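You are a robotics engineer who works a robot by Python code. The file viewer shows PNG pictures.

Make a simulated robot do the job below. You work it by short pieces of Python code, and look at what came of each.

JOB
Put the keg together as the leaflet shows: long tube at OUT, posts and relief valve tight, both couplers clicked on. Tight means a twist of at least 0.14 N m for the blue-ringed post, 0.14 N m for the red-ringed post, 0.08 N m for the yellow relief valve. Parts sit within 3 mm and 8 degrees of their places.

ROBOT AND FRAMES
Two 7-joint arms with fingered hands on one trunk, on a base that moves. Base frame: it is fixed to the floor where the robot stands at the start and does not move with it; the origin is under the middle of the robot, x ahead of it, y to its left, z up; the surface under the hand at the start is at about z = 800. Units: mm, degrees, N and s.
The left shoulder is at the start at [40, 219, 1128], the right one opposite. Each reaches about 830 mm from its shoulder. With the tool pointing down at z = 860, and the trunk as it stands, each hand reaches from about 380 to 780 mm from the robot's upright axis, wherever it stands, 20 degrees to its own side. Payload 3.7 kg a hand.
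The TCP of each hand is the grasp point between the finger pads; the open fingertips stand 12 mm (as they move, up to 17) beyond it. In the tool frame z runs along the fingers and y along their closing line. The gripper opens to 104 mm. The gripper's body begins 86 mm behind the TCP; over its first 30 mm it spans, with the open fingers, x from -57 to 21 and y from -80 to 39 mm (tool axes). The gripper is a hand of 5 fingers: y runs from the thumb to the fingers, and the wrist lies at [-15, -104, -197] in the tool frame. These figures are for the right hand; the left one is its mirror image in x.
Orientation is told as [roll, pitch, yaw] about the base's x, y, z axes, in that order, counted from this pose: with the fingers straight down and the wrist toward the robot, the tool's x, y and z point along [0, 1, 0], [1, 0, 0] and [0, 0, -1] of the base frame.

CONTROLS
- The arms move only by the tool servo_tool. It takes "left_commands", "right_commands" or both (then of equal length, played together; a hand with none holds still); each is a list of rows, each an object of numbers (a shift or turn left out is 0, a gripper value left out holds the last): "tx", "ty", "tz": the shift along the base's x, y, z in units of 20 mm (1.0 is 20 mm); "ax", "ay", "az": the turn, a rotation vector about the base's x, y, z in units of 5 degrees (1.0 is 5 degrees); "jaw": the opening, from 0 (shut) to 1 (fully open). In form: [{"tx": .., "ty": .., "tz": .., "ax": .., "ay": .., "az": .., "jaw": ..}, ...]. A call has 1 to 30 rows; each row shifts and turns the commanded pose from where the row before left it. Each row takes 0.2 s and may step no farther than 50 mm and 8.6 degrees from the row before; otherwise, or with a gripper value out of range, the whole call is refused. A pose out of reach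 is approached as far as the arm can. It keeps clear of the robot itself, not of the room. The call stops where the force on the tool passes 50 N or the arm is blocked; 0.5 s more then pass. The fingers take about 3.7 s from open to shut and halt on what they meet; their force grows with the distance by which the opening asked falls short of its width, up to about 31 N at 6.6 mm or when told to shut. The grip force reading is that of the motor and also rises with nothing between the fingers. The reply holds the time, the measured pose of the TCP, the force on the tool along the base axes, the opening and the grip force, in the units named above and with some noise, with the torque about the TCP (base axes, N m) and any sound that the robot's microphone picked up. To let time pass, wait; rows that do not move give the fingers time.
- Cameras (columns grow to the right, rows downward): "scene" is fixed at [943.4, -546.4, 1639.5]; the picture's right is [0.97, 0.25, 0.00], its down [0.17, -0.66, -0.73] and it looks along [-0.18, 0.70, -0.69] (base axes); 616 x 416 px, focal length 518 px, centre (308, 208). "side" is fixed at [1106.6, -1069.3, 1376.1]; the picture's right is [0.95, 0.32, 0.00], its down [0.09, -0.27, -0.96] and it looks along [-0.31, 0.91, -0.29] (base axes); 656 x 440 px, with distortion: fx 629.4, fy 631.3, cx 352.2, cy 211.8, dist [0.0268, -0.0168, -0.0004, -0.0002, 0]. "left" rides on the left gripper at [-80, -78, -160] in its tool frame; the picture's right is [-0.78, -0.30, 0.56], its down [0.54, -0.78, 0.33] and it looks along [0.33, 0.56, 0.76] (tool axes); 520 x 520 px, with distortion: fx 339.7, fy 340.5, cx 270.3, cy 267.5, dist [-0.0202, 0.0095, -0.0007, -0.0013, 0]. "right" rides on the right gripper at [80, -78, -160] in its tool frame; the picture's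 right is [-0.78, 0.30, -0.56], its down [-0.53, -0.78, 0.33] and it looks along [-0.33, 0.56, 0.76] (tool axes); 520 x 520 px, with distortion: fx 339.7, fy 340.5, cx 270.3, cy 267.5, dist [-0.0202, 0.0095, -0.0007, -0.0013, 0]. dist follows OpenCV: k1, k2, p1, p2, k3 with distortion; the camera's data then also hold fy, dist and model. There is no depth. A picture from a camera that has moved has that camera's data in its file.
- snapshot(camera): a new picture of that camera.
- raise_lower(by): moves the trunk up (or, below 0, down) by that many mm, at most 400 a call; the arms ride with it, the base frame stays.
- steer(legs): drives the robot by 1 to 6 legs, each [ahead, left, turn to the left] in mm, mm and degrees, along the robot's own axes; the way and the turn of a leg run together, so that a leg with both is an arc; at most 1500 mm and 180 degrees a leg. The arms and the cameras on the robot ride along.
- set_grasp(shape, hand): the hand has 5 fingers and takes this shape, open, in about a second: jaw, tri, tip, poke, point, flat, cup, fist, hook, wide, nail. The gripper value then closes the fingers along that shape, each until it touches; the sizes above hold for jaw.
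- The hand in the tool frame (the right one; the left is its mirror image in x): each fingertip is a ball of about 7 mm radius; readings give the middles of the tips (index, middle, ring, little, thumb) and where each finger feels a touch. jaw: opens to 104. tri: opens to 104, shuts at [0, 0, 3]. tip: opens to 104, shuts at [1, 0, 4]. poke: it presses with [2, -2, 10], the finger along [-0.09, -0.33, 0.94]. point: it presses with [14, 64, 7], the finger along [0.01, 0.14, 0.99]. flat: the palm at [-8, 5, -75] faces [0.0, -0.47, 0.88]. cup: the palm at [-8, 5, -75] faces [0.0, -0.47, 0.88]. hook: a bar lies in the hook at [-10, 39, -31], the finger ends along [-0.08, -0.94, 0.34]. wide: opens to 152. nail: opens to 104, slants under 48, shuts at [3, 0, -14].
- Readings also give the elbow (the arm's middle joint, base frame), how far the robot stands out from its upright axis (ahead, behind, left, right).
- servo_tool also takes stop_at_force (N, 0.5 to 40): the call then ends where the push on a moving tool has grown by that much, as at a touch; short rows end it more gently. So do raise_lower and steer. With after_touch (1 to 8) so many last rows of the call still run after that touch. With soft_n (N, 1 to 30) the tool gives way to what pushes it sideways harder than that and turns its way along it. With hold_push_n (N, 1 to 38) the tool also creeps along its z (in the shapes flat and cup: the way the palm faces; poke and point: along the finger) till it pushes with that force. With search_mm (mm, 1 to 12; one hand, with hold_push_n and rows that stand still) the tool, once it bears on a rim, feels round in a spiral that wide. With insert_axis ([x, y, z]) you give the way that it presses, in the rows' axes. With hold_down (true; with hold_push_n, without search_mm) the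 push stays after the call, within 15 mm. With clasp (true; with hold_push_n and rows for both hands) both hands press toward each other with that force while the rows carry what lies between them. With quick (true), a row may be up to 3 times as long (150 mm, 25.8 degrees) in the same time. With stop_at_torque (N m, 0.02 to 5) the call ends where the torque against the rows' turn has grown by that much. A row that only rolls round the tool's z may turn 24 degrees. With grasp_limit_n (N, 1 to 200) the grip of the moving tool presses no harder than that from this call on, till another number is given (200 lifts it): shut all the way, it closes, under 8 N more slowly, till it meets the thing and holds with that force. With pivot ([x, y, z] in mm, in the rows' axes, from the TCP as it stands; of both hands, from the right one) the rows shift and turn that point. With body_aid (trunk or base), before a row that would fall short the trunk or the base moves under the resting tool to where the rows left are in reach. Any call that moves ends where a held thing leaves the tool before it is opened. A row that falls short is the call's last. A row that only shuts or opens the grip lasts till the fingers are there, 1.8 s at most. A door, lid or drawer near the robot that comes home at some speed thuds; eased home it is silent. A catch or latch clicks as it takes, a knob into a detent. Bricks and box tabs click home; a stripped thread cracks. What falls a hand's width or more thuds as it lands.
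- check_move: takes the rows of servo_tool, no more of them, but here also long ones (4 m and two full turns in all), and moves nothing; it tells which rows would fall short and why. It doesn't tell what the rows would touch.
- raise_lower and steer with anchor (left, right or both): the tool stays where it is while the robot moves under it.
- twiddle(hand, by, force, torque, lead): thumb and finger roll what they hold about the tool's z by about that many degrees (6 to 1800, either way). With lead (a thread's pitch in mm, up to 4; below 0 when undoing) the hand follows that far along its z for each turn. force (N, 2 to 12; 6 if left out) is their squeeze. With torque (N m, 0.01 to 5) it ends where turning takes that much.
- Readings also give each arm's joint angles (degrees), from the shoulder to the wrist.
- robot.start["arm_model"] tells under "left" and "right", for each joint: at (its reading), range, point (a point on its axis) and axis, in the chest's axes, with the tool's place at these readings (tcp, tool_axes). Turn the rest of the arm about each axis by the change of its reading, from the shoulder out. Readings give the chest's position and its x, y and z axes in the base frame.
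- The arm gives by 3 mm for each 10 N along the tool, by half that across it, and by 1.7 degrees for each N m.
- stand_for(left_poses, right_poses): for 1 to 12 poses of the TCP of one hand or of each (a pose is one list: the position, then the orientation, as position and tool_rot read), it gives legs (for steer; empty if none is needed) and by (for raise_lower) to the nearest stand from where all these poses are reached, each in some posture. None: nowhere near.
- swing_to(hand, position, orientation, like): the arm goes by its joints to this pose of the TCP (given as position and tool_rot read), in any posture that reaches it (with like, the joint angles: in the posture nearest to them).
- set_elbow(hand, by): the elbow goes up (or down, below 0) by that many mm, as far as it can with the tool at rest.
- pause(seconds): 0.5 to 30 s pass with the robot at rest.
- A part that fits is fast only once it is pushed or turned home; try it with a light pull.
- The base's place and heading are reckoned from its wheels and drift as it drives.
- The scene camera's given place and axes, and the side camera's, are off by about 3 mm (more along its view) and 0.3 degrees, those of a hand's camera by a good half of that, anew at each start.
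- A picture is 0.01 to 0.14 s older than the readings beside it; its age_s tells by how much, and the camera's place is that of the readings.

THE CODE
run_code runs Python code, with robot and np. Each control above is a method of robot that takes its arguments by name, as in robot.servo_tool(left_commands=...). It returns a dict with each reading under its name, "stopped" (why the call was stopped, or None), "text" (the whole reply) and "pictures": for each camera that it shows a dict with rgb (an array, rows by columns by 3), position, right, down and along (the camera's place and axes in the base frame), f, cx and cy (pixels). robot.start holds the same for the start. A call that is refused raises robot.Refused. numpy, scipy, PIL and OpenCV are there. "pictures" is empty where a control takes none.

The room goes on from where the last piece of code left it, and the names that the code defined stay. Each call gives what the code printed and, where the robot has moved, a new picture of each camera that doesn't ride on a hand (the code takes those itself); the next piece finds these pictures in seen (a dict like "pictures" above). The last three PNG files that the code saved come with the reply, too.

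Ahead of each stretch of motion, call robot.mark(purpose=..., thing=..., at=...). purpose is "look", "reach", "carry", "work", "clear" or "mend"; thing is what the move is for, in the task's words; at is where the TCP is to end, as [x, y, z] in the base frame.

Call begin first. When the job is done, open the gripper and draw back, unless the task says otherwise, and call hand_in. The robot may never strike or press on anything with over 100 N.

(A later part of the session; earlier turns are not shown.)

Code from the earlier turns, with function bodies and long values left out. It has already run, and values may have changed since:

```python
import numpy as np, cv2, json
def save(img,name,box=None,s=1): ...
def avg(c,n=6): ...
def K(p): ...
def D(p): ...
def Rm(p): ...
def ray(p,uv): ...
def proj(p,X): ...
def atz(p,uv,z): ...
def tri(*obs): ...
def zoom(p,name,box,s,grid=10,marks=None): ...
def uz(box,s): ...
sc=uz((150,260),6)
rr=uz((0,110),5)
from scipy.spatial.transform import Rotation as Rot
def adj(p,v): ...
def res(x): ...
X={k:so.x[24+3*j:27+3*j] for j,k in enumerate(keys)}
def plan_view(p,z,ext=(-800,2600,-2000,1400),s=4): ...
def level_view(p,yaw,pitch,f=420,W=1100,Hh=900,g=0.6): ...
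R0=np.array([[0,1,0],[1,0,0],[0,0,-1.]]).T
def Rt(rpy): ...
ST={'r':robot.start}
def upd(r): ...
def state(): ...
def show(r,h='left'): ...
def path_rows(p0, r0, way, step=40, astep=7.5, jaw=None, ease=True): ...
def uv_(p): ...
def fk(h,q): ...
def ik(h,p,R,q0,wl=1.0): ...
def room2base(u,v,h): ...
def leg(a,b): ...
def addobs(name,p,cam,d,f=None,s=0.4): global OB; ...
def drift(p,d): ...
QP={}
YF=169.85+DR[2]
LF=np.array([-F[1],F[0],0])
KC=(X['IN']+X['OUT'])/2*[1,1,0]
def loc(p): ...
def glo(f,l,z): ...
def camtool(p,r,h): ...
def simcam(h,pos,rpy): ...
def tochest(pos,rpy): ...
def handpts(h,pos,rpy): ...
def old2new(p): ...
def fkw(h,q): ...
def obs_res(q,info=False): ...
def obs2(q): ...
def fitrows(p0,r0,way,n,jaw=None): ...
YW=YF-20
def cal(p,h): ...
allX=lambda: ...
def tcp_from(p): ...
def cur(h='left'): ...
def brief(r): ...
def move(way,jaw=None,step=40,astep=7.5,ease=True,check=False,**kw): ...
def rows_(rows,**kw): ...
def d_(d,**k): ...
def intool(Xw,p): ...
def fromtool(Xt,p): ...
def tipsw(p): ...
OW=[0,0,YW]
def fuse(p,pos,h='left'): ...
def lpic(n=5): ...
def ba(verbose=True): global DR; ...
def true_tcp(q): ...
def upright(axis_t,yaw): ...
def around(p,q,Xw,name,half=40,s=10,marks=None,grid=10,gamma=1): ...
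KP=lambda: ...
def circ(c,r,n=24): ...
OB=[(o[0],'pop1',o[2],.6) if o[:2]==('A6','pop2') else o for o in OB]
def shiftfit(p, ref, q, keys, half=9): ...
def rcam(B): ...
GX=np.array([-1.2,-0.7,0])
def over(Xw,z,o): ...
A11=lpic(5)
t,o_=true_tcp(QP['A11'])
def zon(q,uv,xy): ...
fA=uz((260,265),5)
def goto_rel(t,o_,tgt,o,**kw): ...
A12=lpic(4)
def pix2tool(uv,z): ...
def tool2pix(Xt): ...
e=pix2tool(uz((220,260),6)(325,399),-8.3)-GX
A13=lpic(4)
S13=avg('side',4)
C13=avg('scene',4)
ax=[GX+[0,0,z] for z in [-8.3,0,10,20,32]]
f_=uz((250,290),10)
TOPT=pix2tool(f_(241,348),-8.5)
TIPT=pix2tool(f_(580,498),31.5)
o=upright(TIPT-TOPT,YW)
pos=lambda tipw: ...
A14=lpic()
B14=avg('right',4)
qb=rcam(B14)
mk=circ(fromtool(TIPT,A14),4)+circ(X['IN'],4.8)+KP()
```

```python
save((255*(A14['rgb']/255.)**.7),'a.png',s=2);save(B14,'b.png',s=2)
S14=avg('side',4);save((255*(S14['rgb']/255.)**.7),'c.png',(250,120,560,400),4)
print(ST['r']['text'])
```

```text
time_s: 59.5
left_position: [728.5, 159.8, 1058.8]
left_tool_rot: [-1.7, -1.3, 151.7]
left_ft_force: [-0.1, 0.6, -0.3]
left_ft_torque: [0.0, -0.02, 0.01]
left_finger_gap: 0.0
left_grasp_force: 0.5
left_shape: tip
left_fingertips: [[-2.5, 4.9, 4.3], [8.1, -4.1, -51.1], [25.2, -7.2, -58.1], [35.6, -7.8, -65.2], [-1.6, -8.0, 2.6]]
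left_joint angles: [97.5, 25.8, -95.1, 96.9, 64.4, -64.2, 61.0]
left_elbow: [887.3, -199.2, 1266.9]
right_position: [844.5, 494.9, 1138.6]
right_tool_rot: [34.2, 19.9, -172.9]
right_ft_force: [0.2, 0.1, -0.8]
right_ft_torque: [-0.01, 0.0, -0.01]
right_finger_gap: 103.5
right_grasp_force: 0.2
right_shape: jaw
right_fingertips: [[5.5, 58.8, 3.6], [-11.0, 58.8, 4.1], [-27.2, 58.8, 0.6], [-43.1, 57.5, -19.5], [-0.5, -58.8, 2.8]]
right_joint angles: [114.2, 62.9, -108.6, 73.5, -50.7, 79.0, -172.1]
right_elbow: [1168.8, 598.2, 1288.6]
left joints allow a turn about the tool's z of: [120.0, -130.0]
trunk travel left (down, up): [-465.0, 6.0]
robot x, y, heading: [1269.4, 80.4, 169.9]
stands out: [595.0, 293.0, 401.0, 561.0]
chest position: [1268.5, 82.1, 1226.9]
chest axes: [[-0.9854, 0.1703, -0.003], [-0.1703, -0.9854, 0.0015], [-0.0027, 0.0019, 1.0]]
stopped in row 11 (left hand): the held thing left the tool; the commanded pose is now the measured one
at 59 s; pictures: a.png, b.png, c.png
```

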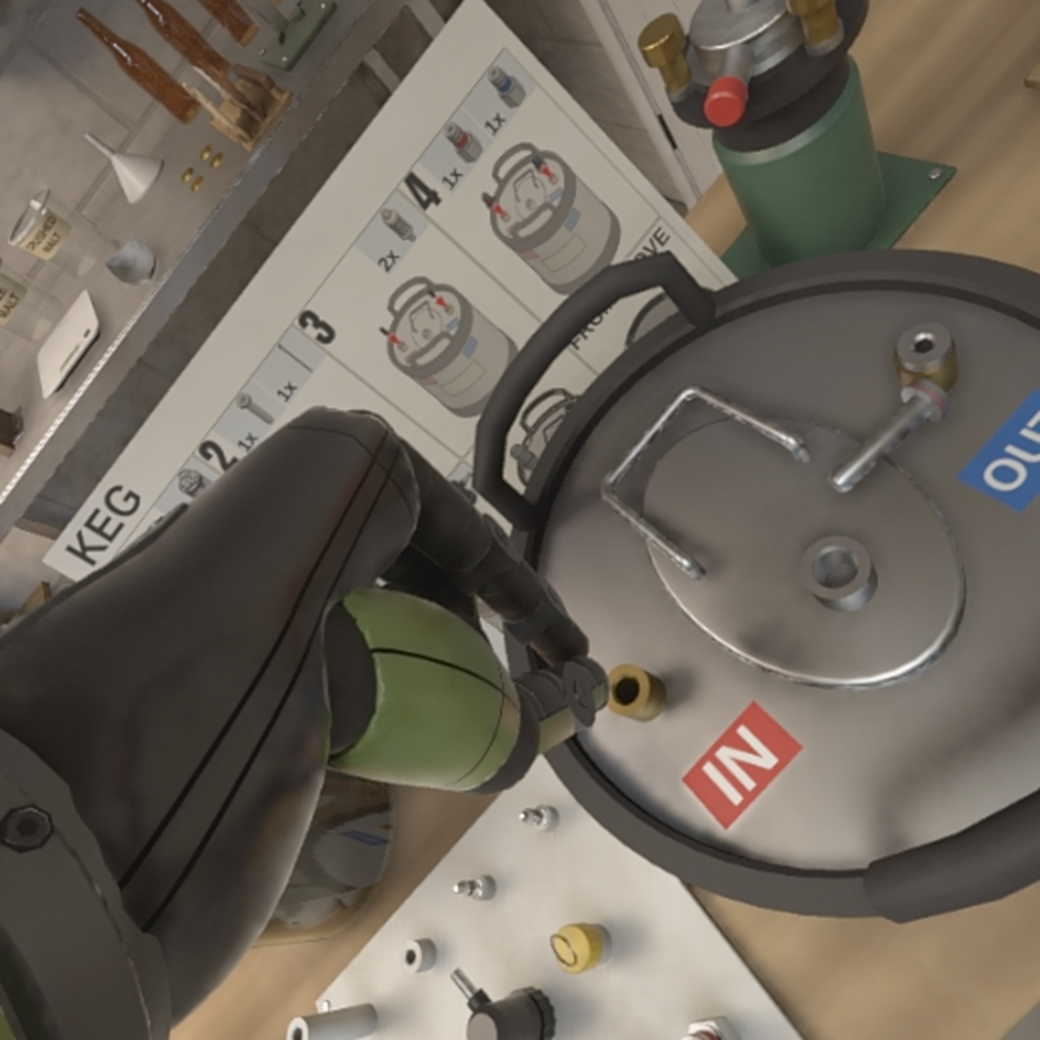

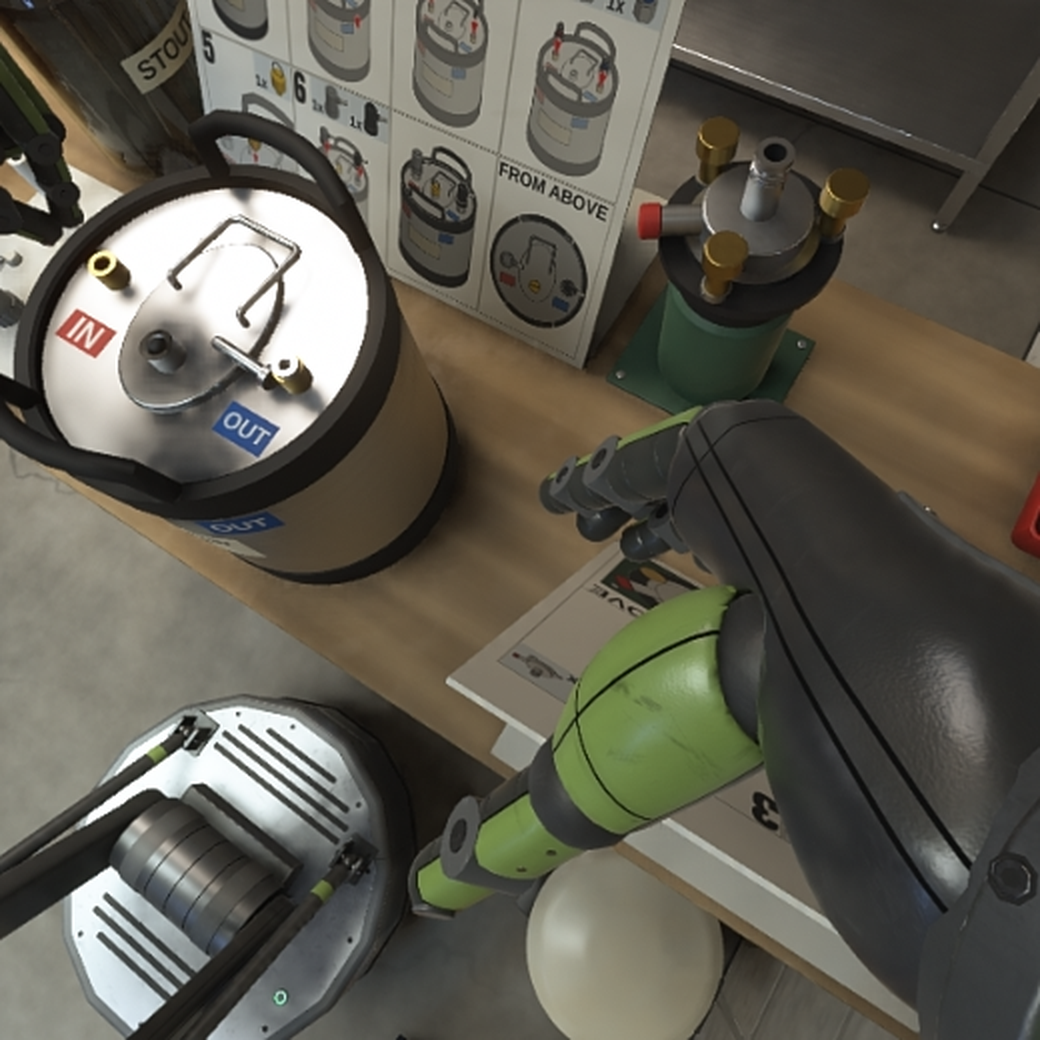

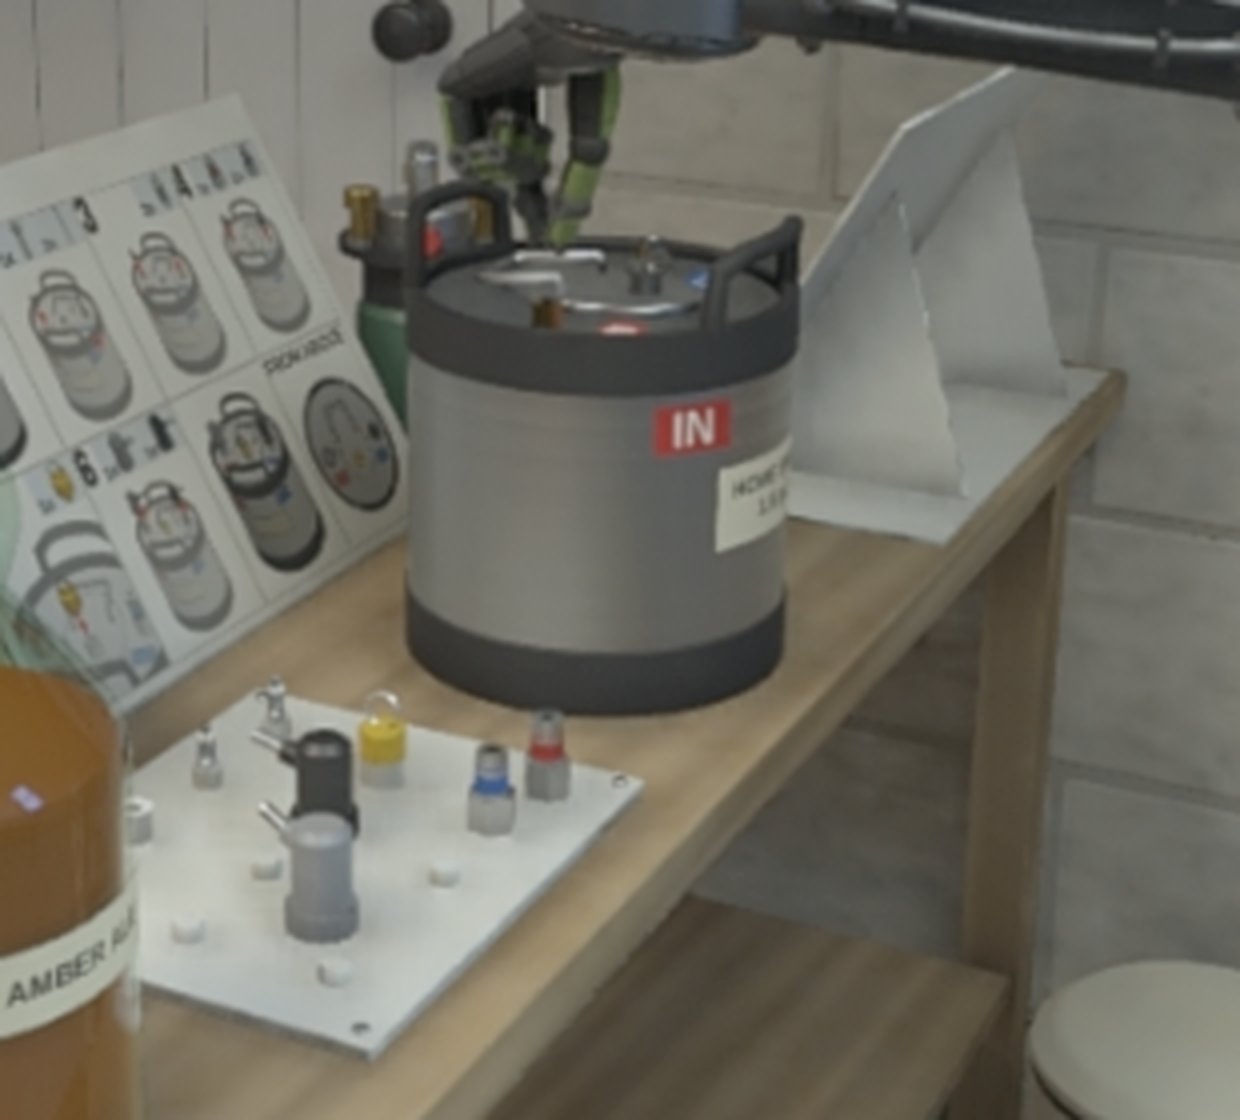

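```python
addobs('A14',A14,'left',dict(IN=(441,386),inl1=(888,421),inl4=(634,698),pop2=(80,826)),uz((250,290),7),s=.3)
fa=uz((385,150),8);zoom((255*(A14['rgb']/255.)**.7).astype(np.uint8),'a.png',(385,150,520,310),8,marks=proj(cal(A14,'left'),KP()))
fb=uz((90,150),14);zoom(B14,'b.png',(90,150,165,215),14,marks=proj(qb,KP()))
zoom((255*(A14['rgb']/255.)**.8).astype(np.uint8),'c.png',(160,20,320,220),6,grid=0)
```

```text
at 59 s; pictures: a.png, b.png, c.png
```

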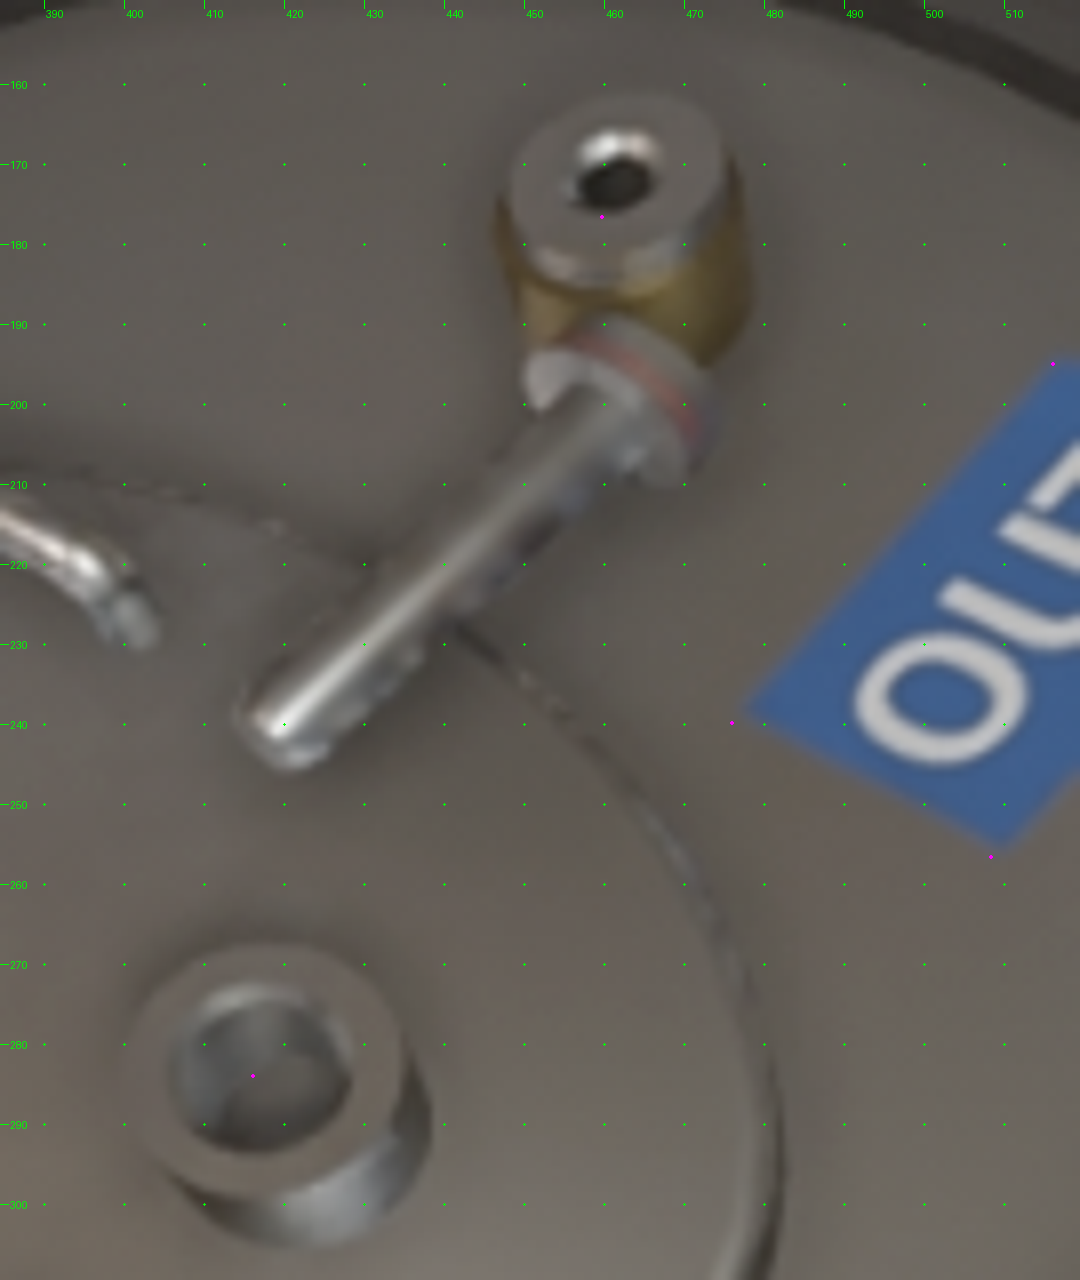

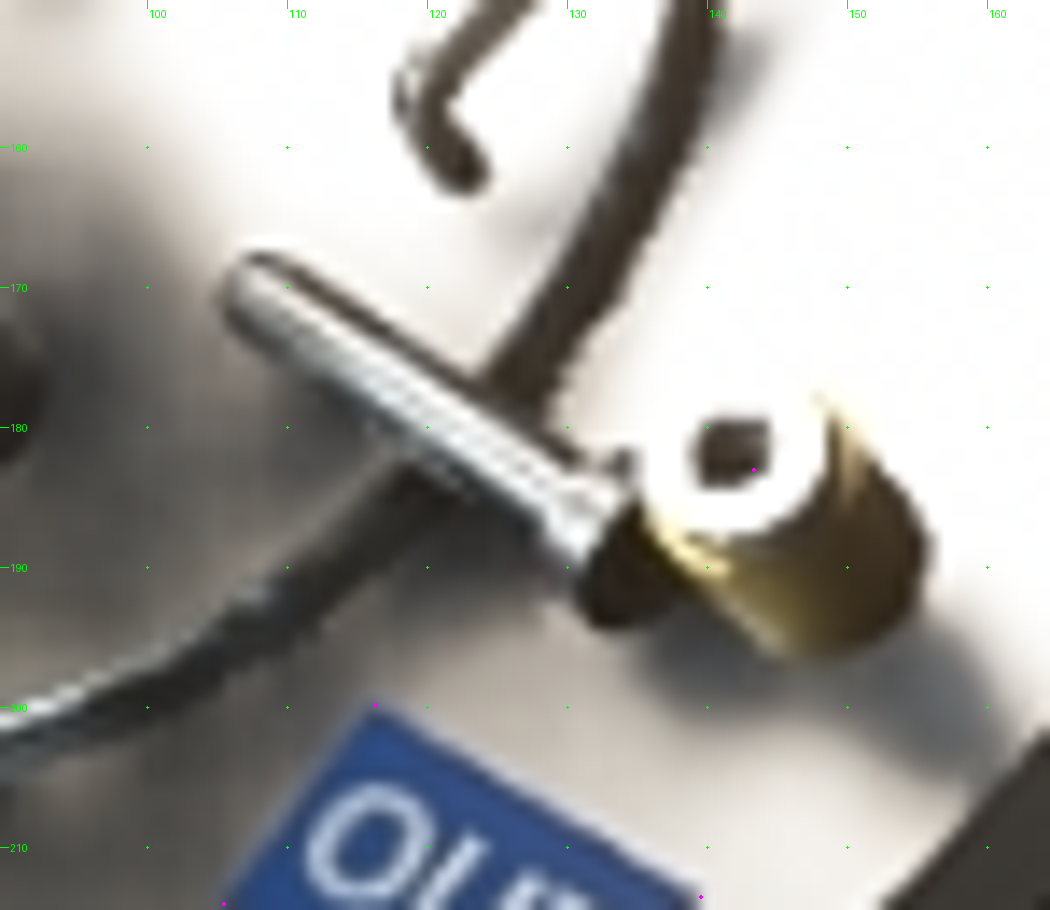

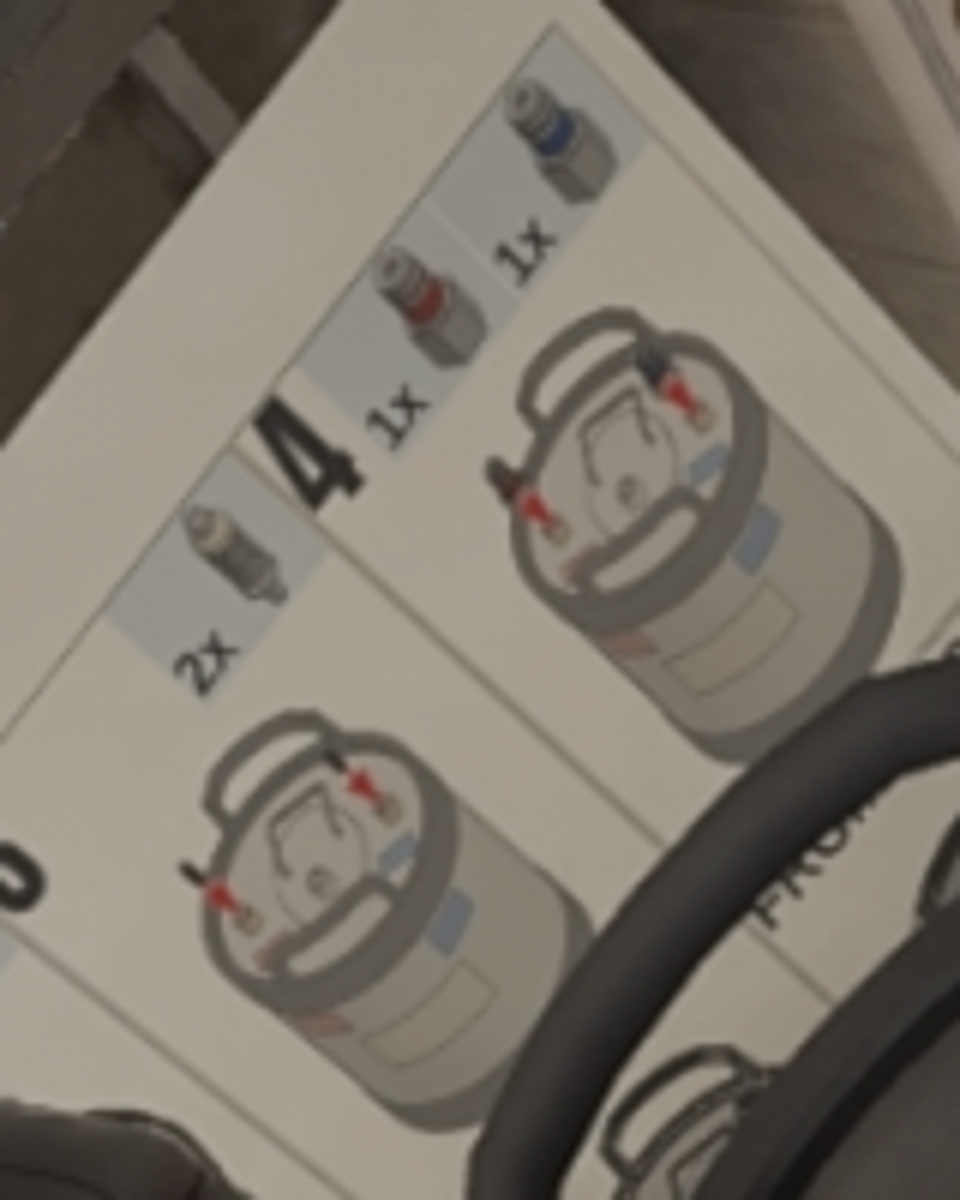

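```python
X['OUTf']=X['OUT']+[0,0,3]
addobs('A14',A14,'left',dict(PRV=(262,1068),outl=(742,709),outl2=(1004,850),OUTf=(615,170)),fa,s=.3)
ba(['IN','OUT','OUTf','PRV','pop2'])
qb=rcam(B14);qa=QP['A14']
te,e=tri((qa,fa(284,729)),(qb,fb(247,289)));print(loc(te).round(1),e)
tf,e=tri((qa,fa(622,392)),(qb,fb(632,562)));print(loc(tf).round(1),e,np.linalg.norm(te-tf))
print('under flange',loc(atz(qa,fa(605,418),1010.5)).round(1))
print('bail foot',loc(tri((qa,fa(138,632)),(qb,fb(463,172)))[0]).round(1),loc(tri((qa,fa(95,570)),(qb,fb(420,85)))[0]).round(1))
print('lid edge',[loc(atz(qa,fa(*p),1007.5)).round(1) for p in [(275,525),(375,573),(455,627),(562,715),(680,865)]],loc(X['PRV']),loc(X['OUT']),loc(X['outl']))
def rpy_of(R): return Rot.from_matrix(R@R0.T).as_euler('xyz',degrees=True)
def lean(yaw,a,pitch=0):
    # a>0: fingers point to the hand's left; about the closing line
    R=Rt([0,0,yaw]);R=Rot.from_rotvec(R[:,1]*np.radians(a)).as_matrix()@R
    return R
q0=np.array(ST['r']['left_joint angles'])
for a in [20,30,40,45]:
    o=rpy_of(lean(YF+2,a));p=glo(-7,-48,1014);q,e=ik('left',*tochest(p,o),q0)
    print('grasp',a,q.round(),round(e,1),'cam',loc(simcam('left',p,o)['position']).round(),'wrist',loc(handpts('left',p,o)[4]).round(),'elbow',loc(fkw('left',q)[2][3]).round())
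for a in [50,60,70]:
  for y in [20,0,-20]:
    o=rpy_of(lean(YF+y,-a));p=X['IN']+[0,0,16];q,e=ik('left',*tochest(p,o),q0)
    print('insert',a,y,q.round(),round(e,1),'cam',loc(simcam('left',p,o)['position']).round(),'wrist',loc(handpts('left',p,o)[4]).round(),'elbow',loc(fkw('left',q)[2][3]).round())
print(loc(handpts('right',*cur('right'))).round())
```

```text
cost 53.4 176 drift [-28.12 -12.79   2.33] {'scene': [-0.04, 0.17, 3.65, -0.13, -0.14, 0.27], 'side': [-0.49, 0.74, 2.74, 0.19, -0.0, -0.04], 'left': [-1.21, -0.41, 1.88, 0.19, 0.02, 0.14], 'right': [-0.11, 0.78, 0.75, -0.01, -0.1, -0.06]}
IN [ 729.9  159.4 1017.5] {'scene0': [0.1, 0.7], 'side0': [-0.1, 0.5], 'left0': [0.1, 0.2], 'B2': [0.0, 0.2], 'A6': [-0.1, 0.4], 'A14': [-0.1, -0.3]}
OUT [ 748.2  298.1 1017.2] {'scene0': [-0.1, 0.7], 'side0': [-0.2, -0.2], 'left0': [0.1, 0.1], 'B2': [-0.1, -0.0], 'A6': [0.2, 0.0], 'B6': [0.1, -0.2]}
OUTf [ 2922.4 -2529.1  5979.3] {'A14': [-0.0, -0.0]}
PRV [ 765.   225.4 1022.2] {'scene0': [0.1, 0.7], 'side0': [-0.3, 0.4], 'left0': [-0.2, -0.5], 'B2': [0.0, 0.2], 'A6': [0.0, 0.1], 'B6': [-0.2, 0.2], 'A9': [-0.1, -0.2], 'A14': [-0.1, -0.0]}
pop2 [626.8  31.8 837.3] {'scene0': [0.1, -0.2], 'side0': [0.4, 0.1], 'left0': [0.7, 0.3], 'A1': [0.4, -0.3], 'A11': [-0.1, -0.1], 'A14': [0.1, 0.3]}
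right shift [-0.6 -0.1] 5
[  -4.6  -22.5 1016.2] [[-0.5, -0.3], [-0.1, 0.3]]
[  -5.6  -59.8 1010. ] [[1.6, 0.7], [0.2, -0.9]] 37.81388633822239
under flange [  -5.1  -57.1 1010.5]
bail foot [  14.2  -25.  1008.8] [  16.   -25.1 1018.1]
lid edge [array([  11.6,  -38.7, 1007.5]), array([   2.1,  -39.1, 1007.5]), array([  -6. ,  -38.4, 1007.5]), array([ -17. ,  -36.5, 1007.5]), array([ -31. ,  -31.1, 1007.5])] [-2.36188985e+01  3.91136222e-01  1.02221638e+03] [   2.96245223  -69.2953609  1017.18264712] [ -25.46525894  -44.52763287 1003.356579  ]
grasp 20 [ 92. -17. -99.  57.  57. -92.  72.] 0.0 cam [ -79. -180. 1137.] wrist [-109. -105. 1204.] elbow [-204.  173. 1238.]
grasp 30 [  85.  -23.  -90.   47.   41. -101.   60.] 2.9 cam [ -79. -200. 1113.] wrist [-108. -137. 1192.] elbow [-220.  141. 1205.]
grasp 40 [  83.  -23.  -90.   49.   35. -104.   55.] 20.8 cam [ -78. -215. 1086.] wrist [-107. -167. 1175.] elbow [-221.  141. 1195.]
grasp 45 [  82.  -23.  -90.   50.   32. -106.   53.] 29.5 cam [ -78. -220. 1071.] wrist [-106. -180. 1164.] elbow [-221.  141. 1189.]
insert 50 20 [ 56.  35. -64. 113.  23. -63. 113.] 0.0 cam [ -95.  112. 1198.] wrist [-151.  186. 1149.] elbow [-264.  450. 1082.]
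insert 50 0 [ 63.  41. -69. 104.  51. -40.  87.] 0.0 cam [ -75.  142. 1198.] wrist [-102.  231. 1149.] elbow [-263.  477. 1120.]
insert 50 -20 [ 64.  37. -66.  89.  93. -42.  36.] 0.0 cam [ -46.  164. 1198.] wrist [ -41.  257. 1149.] elbow [-252.  462. 1120.]
insert 60 20 [ 44.  34. -55. 114.  16. -54. 114.] 0.0 cam [-104.  137. 1183.] wrist [-157.  202. 1119.] elbow [-295.  451. 1041.]
insert 60 0 [ 55.  41. -64. 103.  53. -31.  84.] 0.0 cam [ -75.  170. 1183.] wrist [-102.  249. 1119.] elbow [-281.  482. 1092.]
insert 60 -20 [ 57.  36. -58.  86. 102. -41.  27.] 0.0 cam [ -36.  190. 1183.] wrist [ -35.  274. 1119.] elbow [-264.  457. 1090.]
insert 70 20 [ 36.  34. -50. 113.   9. -42. 118.] 0.0 cam [-112.  160. 1163.] wrist [-161.  214. 1087.] elbow [-323.  450. 1014.]
insert 70 0 [ 50.  42. -61. 101.  59. -20.  80.] 0.0 cam [ -75.  194. 1163.] wrist [-102.  261. 1087.] elbow [-296.  483. 1074.]
insert 70 -20 [ 54.  36. -58.  82. 118. -38.  16.] 0.0 cam [ -28.  213. 1163.] wrist [ -31.  285. 1087.] elbow [-270.  457. 1079.]
[[ -13. -261. 1114.]
 [-122. -290. 1155.]
 [  -4. -309. 1111.]
 [  -5. -308. 1191.]
 [ -77. -408. 1319.]
 [ -72. -304. 1332.]
 [ -56. -363. 1249.]]
at 59 s; pictures: none, as the robot has not moved
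```

```python
OB=[o for o in OB if o[1]!='OUTf'];X.pop('OUTf')
PIN=np.array([-0.6,-0.7,2.8])
Rg=lean(YF-1.4,27);og=rpy_of(Rg)
gp=glo(-5.2,-48.5,1011.8)
tg_=gp-Rg@PIN
robot.mark(purpose='mend',thing='short tube, fallen on the keg top',at=tg_.round(1).tolist())
print(robot.check_move(left_commands=path_rows(*cur(),[(glo(-3,-20,1065),rpy_of(lean(YF-6,18))),(tg_-Rg[:,2]*24,og),(tg_,og)]))['text'])
move([(glo(-3,-20,1065),rpy_of(lean(YF-6,18))),(tg_-Rg[:,2]*24,og)],jaw=0.2,step=25,astep=6,check=True)
A15=lpic();B15=avg('right',4)
mk=KP()+[te,tf,gp]
fa=uz((230,260),6);zoom((255*(A15['rgb']/255.)**.7).astype(np.uint8),'a.png',(230,260,400,450),6,marks=proj(cal(A15,'left'),mk))
zoom(B15,'b.png',(0,40,300,300),4,marks=proj(qb,mk))
```

```text
every row is in reach
left fingertips at the last pose, as now bent (base frame): [[747.0, 278.0, 1010.0], [759.0, 291.0, 1064.0], [760.0, 280.0, 1078.0], [760.0, 273.0, 1089.0], [760.0, 276.0, 1011.0]]
aim [ 754.7  288.  1036. ] 8 t 61.6 stop None tcp [ 753.1  288.8 1037.1] [2.7170e+01 1.5000e-01 1.7065e+02] F [1.0, -0.1, 0.2] T [0.0, 0.01, -0.01] gap 21.1 grip 0.1 tips [0.4, 16.7, 3.5] [0.2, -18.1, 3.3] q [92.5, -22.5, -96.2, 48.6, 52.9, -95.7, 61.2] elbow [-218.  145. 1240.] ["left joints allow a turn about the tool's z of: [80.0, 0.0]"]
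at 62 s; pictures: scene, side, a.png, b.png
```

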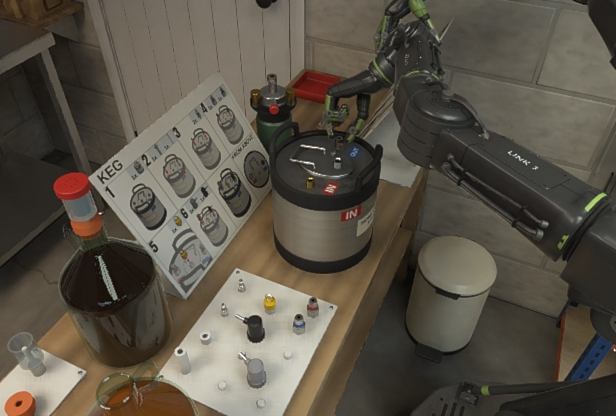

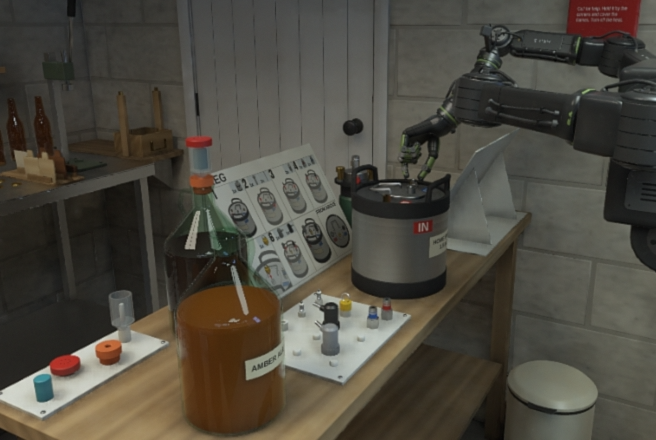

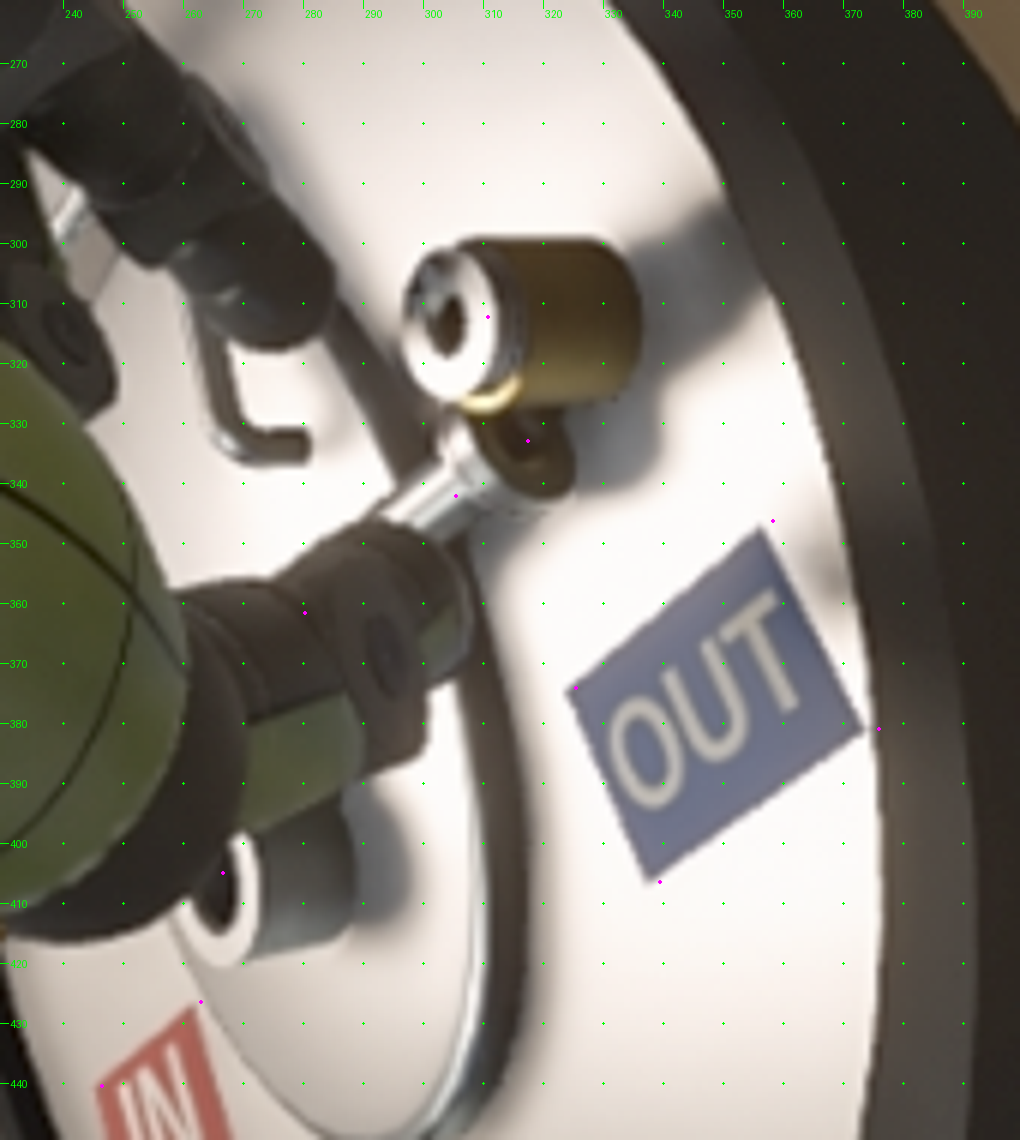

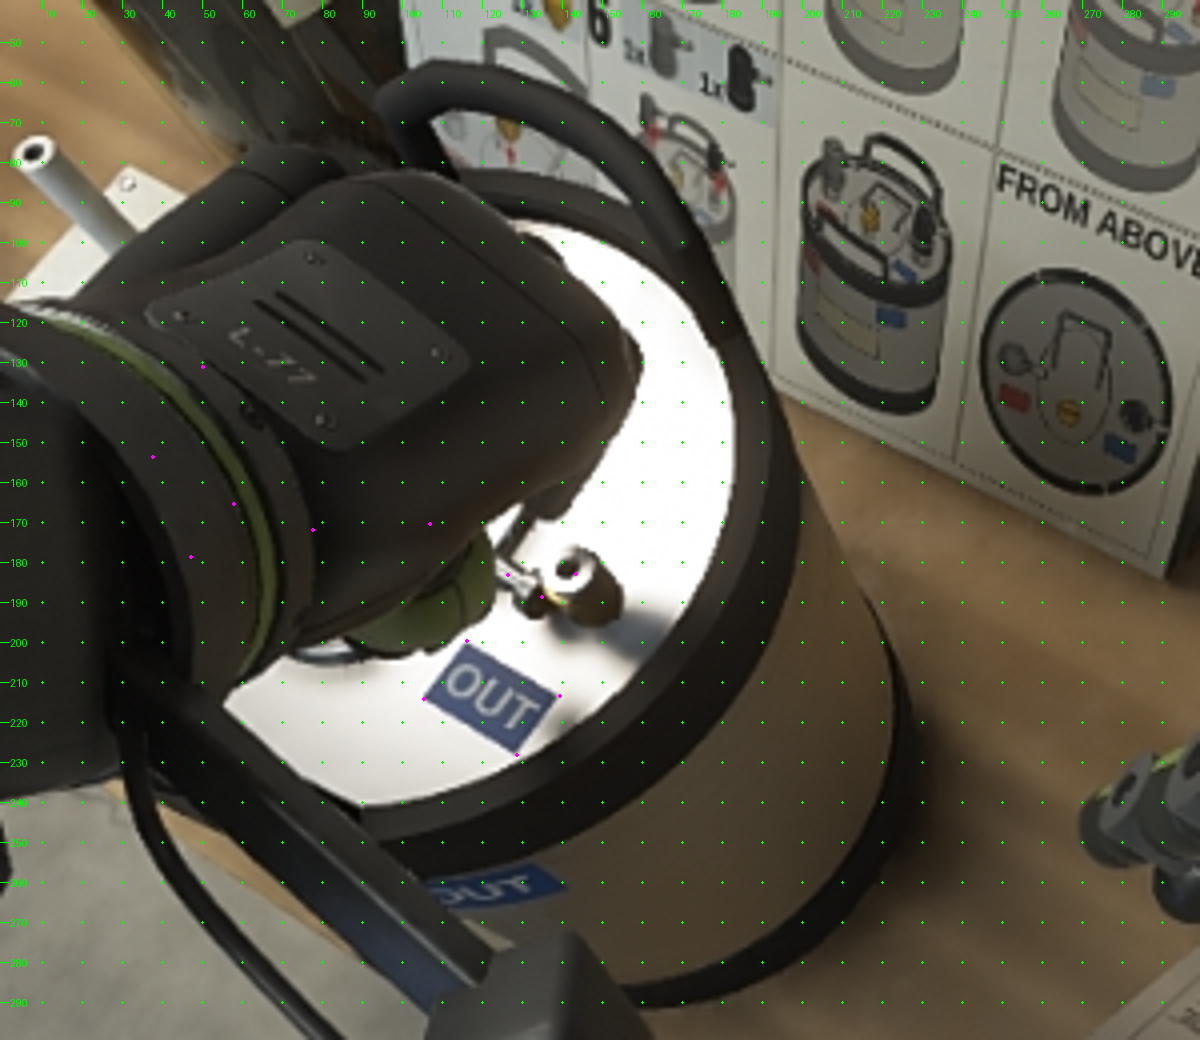

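```python
X['OUTf']=X['OUT']+[0,0,3];X['tf']=tf.copy()
addobs('A15',A15,'left',dict(outl=(564,691),outl2=(649,884),outl3=(760,525),outl4=(866,732),inl1=(193,1004),inl4=(94,1087),OUTf=(450,324),tf=(522,444)),fa,s=.3)
fa14=uz((385,150),8);fb14=uz((90,150),14)
OB+=[('A14','OUTf',np.array(fa14(615,170)),.3),('A14','tf',np.array(fa14(628,388)),1.),('B2','tf',np.array(fb14(632,562))+[.6,.1],.6),('B2','OUTf',np.array(fb14(732,453))+[.6,.1],.3)]
ba(['IN','OUT','OUTf','tf','PRV','outl','outl3','inl1','inl4'])
t,o_=true_tcp(QP['A15']);print(loc(t),o_,loc(X['tf']))
qb=rcam(B14)
te,e=tri((QP['A14'],fa14(284,729)),(qb,fb14(247,289)));print(loc(te),e)
a_=(te-X['tf'])/np.linalg.norm(te-X['tf']);gp=X['tf']+11.8*a_;print('gp',loc(gp),np.degrees(np.arcsin(a_[2])))
zoom((255*(A15['rgb']/255.)**.9).astype(np.uint8),'a.png',(275,295,345,365),12,marks=proj(QP['A15'],[X['tf']+k*a_+[0,0,z] for k in range(4,40,3) for z in [0]]+circ(X['OUTf'],7)))
rim=lambda r_,z:circ(KC+[0,0,z],r_,90)
zoom((255*(A15['rgb']/255.)**.6).astype(np.uint8),'b.png',(150,150,520,520),3,marks=proj(QP['A15'],rim(104,1011)+rim(113,1011)),grid=0)
zoom((255*(A14['rgb']/255.)**.6).astype(np.uint8),'c.png',(220,100,520,470),3,marks=proj(QP['A14'],rim(104,1011)+rim(113,1011)),grid=0)
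```

```text
cost 57.4 187 drift [-27.21 -12.76   2.33] {'scene': [-0.23, -0.14, 3.71, -0.14, -0.12, 0.27], 'side': [-0.57, 0.59, 3.13, 0.17, 0.01, -0.05], 'left': [-1.22, -0.51, 1.22, 0.21, 0.02, 0.14], 'right': [-0.26, 0.77, 0.15, -0.01, -0.11, -0.05]}
IN [ 730.3  159.4 1018.2] {'scene0': [0.2, 0.6], 'side0': [-0.1, 0.5], 'left0': [0.0, 0.2], 'B2': [-0.0, 0.2], 'A6': [-0.0, 0.4], 'A14': [-0.1, -0.3]}
OUT [ 748.6  298.  1017.9] {'scene0': [-0.1, 0.7], 'side0': [-0.2, -0.2], 'left0': [0.1, 0.1], 'B2': [-0.1, -0.0], 'A6': [0.2, 0.0], 'B6': [0.1, -0.2]}
OUTf [ 749.2  298.5 1021.9] {'A15': [-0.1, -0.1], 'A14': [0.2, 0.2], 'B2': [0.1, -0.1]}
PRV [ 765.3  225.3 1022.9] {'scene0': [0.1, 0.7], 'side0': [-0.3, 0.4], 'left0': [-0.2, -0.5], 'B2': [-0.0, 0.2], 'A6': [0.0, 0.1], 'B6': [-0.2, 0.2], 'A9': [-0.0, -0.1], 'A14': [-0.1, -0.1]}
inl1 [ 761.3  180.3 1004.5] {'scene0': [0.1, 0.2], 'left0': [-0.0, -0.2], 'B2': [0.2, -0.1], 'A6': [-0.1, 0.2], 'A14': [0.1, -0.1], 'A15': [0.0, -0.0]}
inl4 [ 756.7  146.6 1004.2] {'scene0': [-0.1, -0.2], 'left0': [-0.1, 0.3], 'B2': [-0.0, -0.0], 'A6': [-0.2, -0.1], 'A14': [0.1, 0.1], 'A15': [0.0, 0.1]}
outl [ 773.3  269.5 1004.1] {'scene0': [-0.0, -0.5], 'left0': [0.0, -0.6], 'B2': [-0.0, -0.2], 'A6': [0.1, -0.1], 'B6': [0.1, -0.2], 'A9': [-0.0, -0.1], 'A14': [0.0, 0.2], 'A15': [0.2, 0.1]}
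outl3 [ 778.1  303.3 1004.7] {'B2': [-0.1, -0.1], 'scene0': [0.1, 0.2], 'left0': [-0.2, -0.0], 'A6': [0.0, 0.1], 'B6': [0.1, -0.1], 'A9': [0.1, -0.0], 'A15': [0.1, -0.0]}
tf [ 755.9  287.6 1010.3] {'A15': [-0.1, -0.0], 'A14': [1.4, 1.0], 'B2': [0.5, -0.5]}
[  -2.99295421  -60.80697272 1036.32213929] [2.71523385e+01 1.57001333e-01 1.70659105e+02] [  -6.03111937  -59.94448342 1010.31645014]
right shift [-0.6 -0.1] 5
[  -4.91573299  -22.43646797 1016.8       ] [[-0.6, -0.3], [-0.1, 0.4]]
gp [  -5.68549559  -48.32190819 1012.32550194] 9.802856522132625
at 62 s; pictures: a.png, b.png, c.png
```

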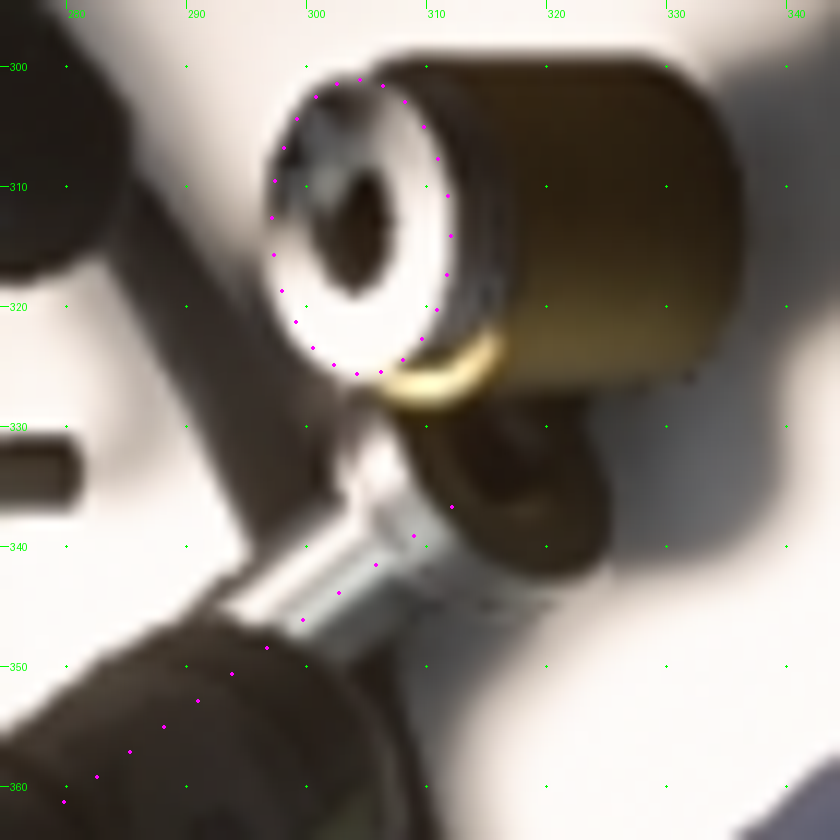

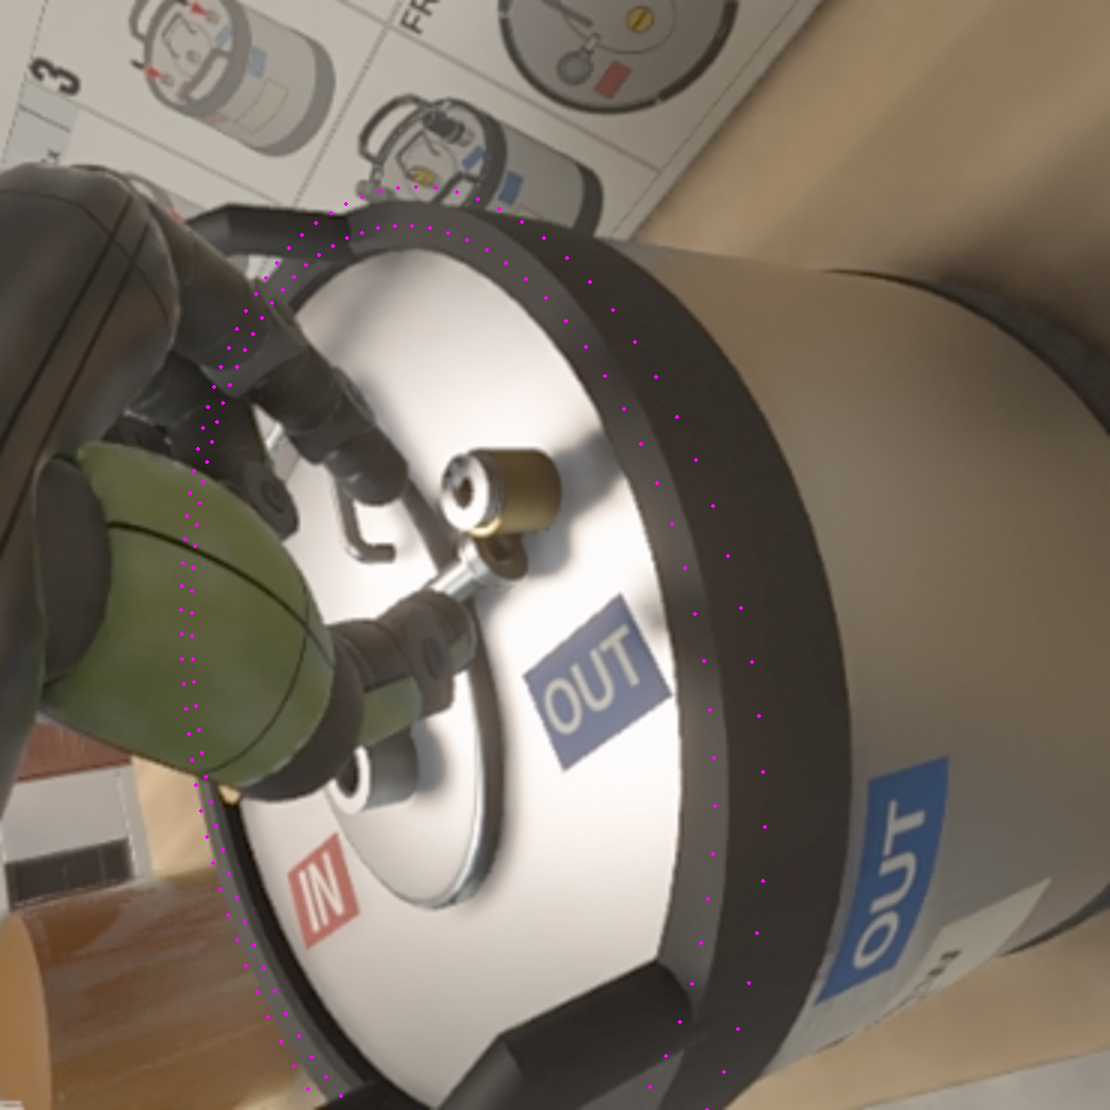

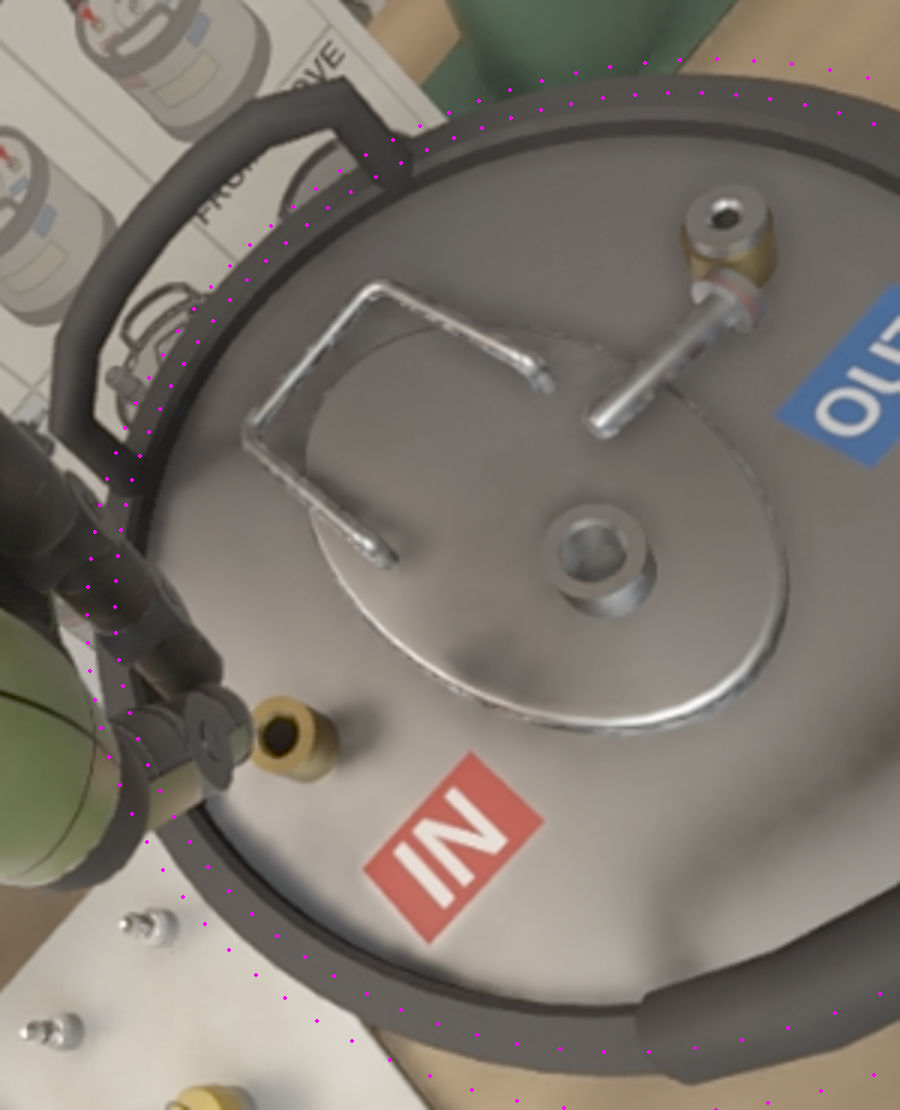

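```python
PIN=np.array([0,-0.7,3.3]);gp=glo(-5.7,-48.3,1012.2);tg_=gp-Rg@PIN
r=rows_(path_rows(t,o_,[(tg_-Rg[:,2]*13+LF*1.0,og),(tg_,og)],step=5),stop_at_force=3)
A16=lpic()
mk=KP()+[X['tf']+k*a_ for k in range(0,40,4)]
fa=uz((240,280),7);zoom((255*(A16['rgb']/255.)**.7).astype(np.uint8),'a.png',(240,280,380,420),7,marks=list(proj(cal(A16,'left'),mk))+list(tool2pix(np.array(r['left_fingertips'])[[0,4]])))
print(tg_)
```

```text
t 63.5 stop stopped in row 6 (left hand): the force on the tool changed by as much as was asked; the commanded pose now lies on the row's line, as far along as the tool got tcp [ 753.7  277.6 1019. ] [ 26.91  -0.51 170.65] F [-0.3, 0.9, 1.6] T [0.03, -0.04, -0.01] gap 19.9 grip 0.1 tips [0.4, 16.7, 3.5] [0.2, -18.1, 3.3] q [88.8, -19.6, -94.2, 53.7, 47.7, -97.2, 63.3] elbow [-210.  156. 1222.] ['left_touch: [-, -, -, -, [-3.2, -21.5, 12.1]]', "left joints allow a turn about the tool's z of: [90.0, 0.0]", "stopped in row 6 (left hand): the force on the tool changed by as much as was asked; the commanded pose now lies on the row's line, as far along as the tool got"]
[ 753.48870055  277.70105247 1015.14032153]
at 64 s; pictures: scene, side, a.png
```

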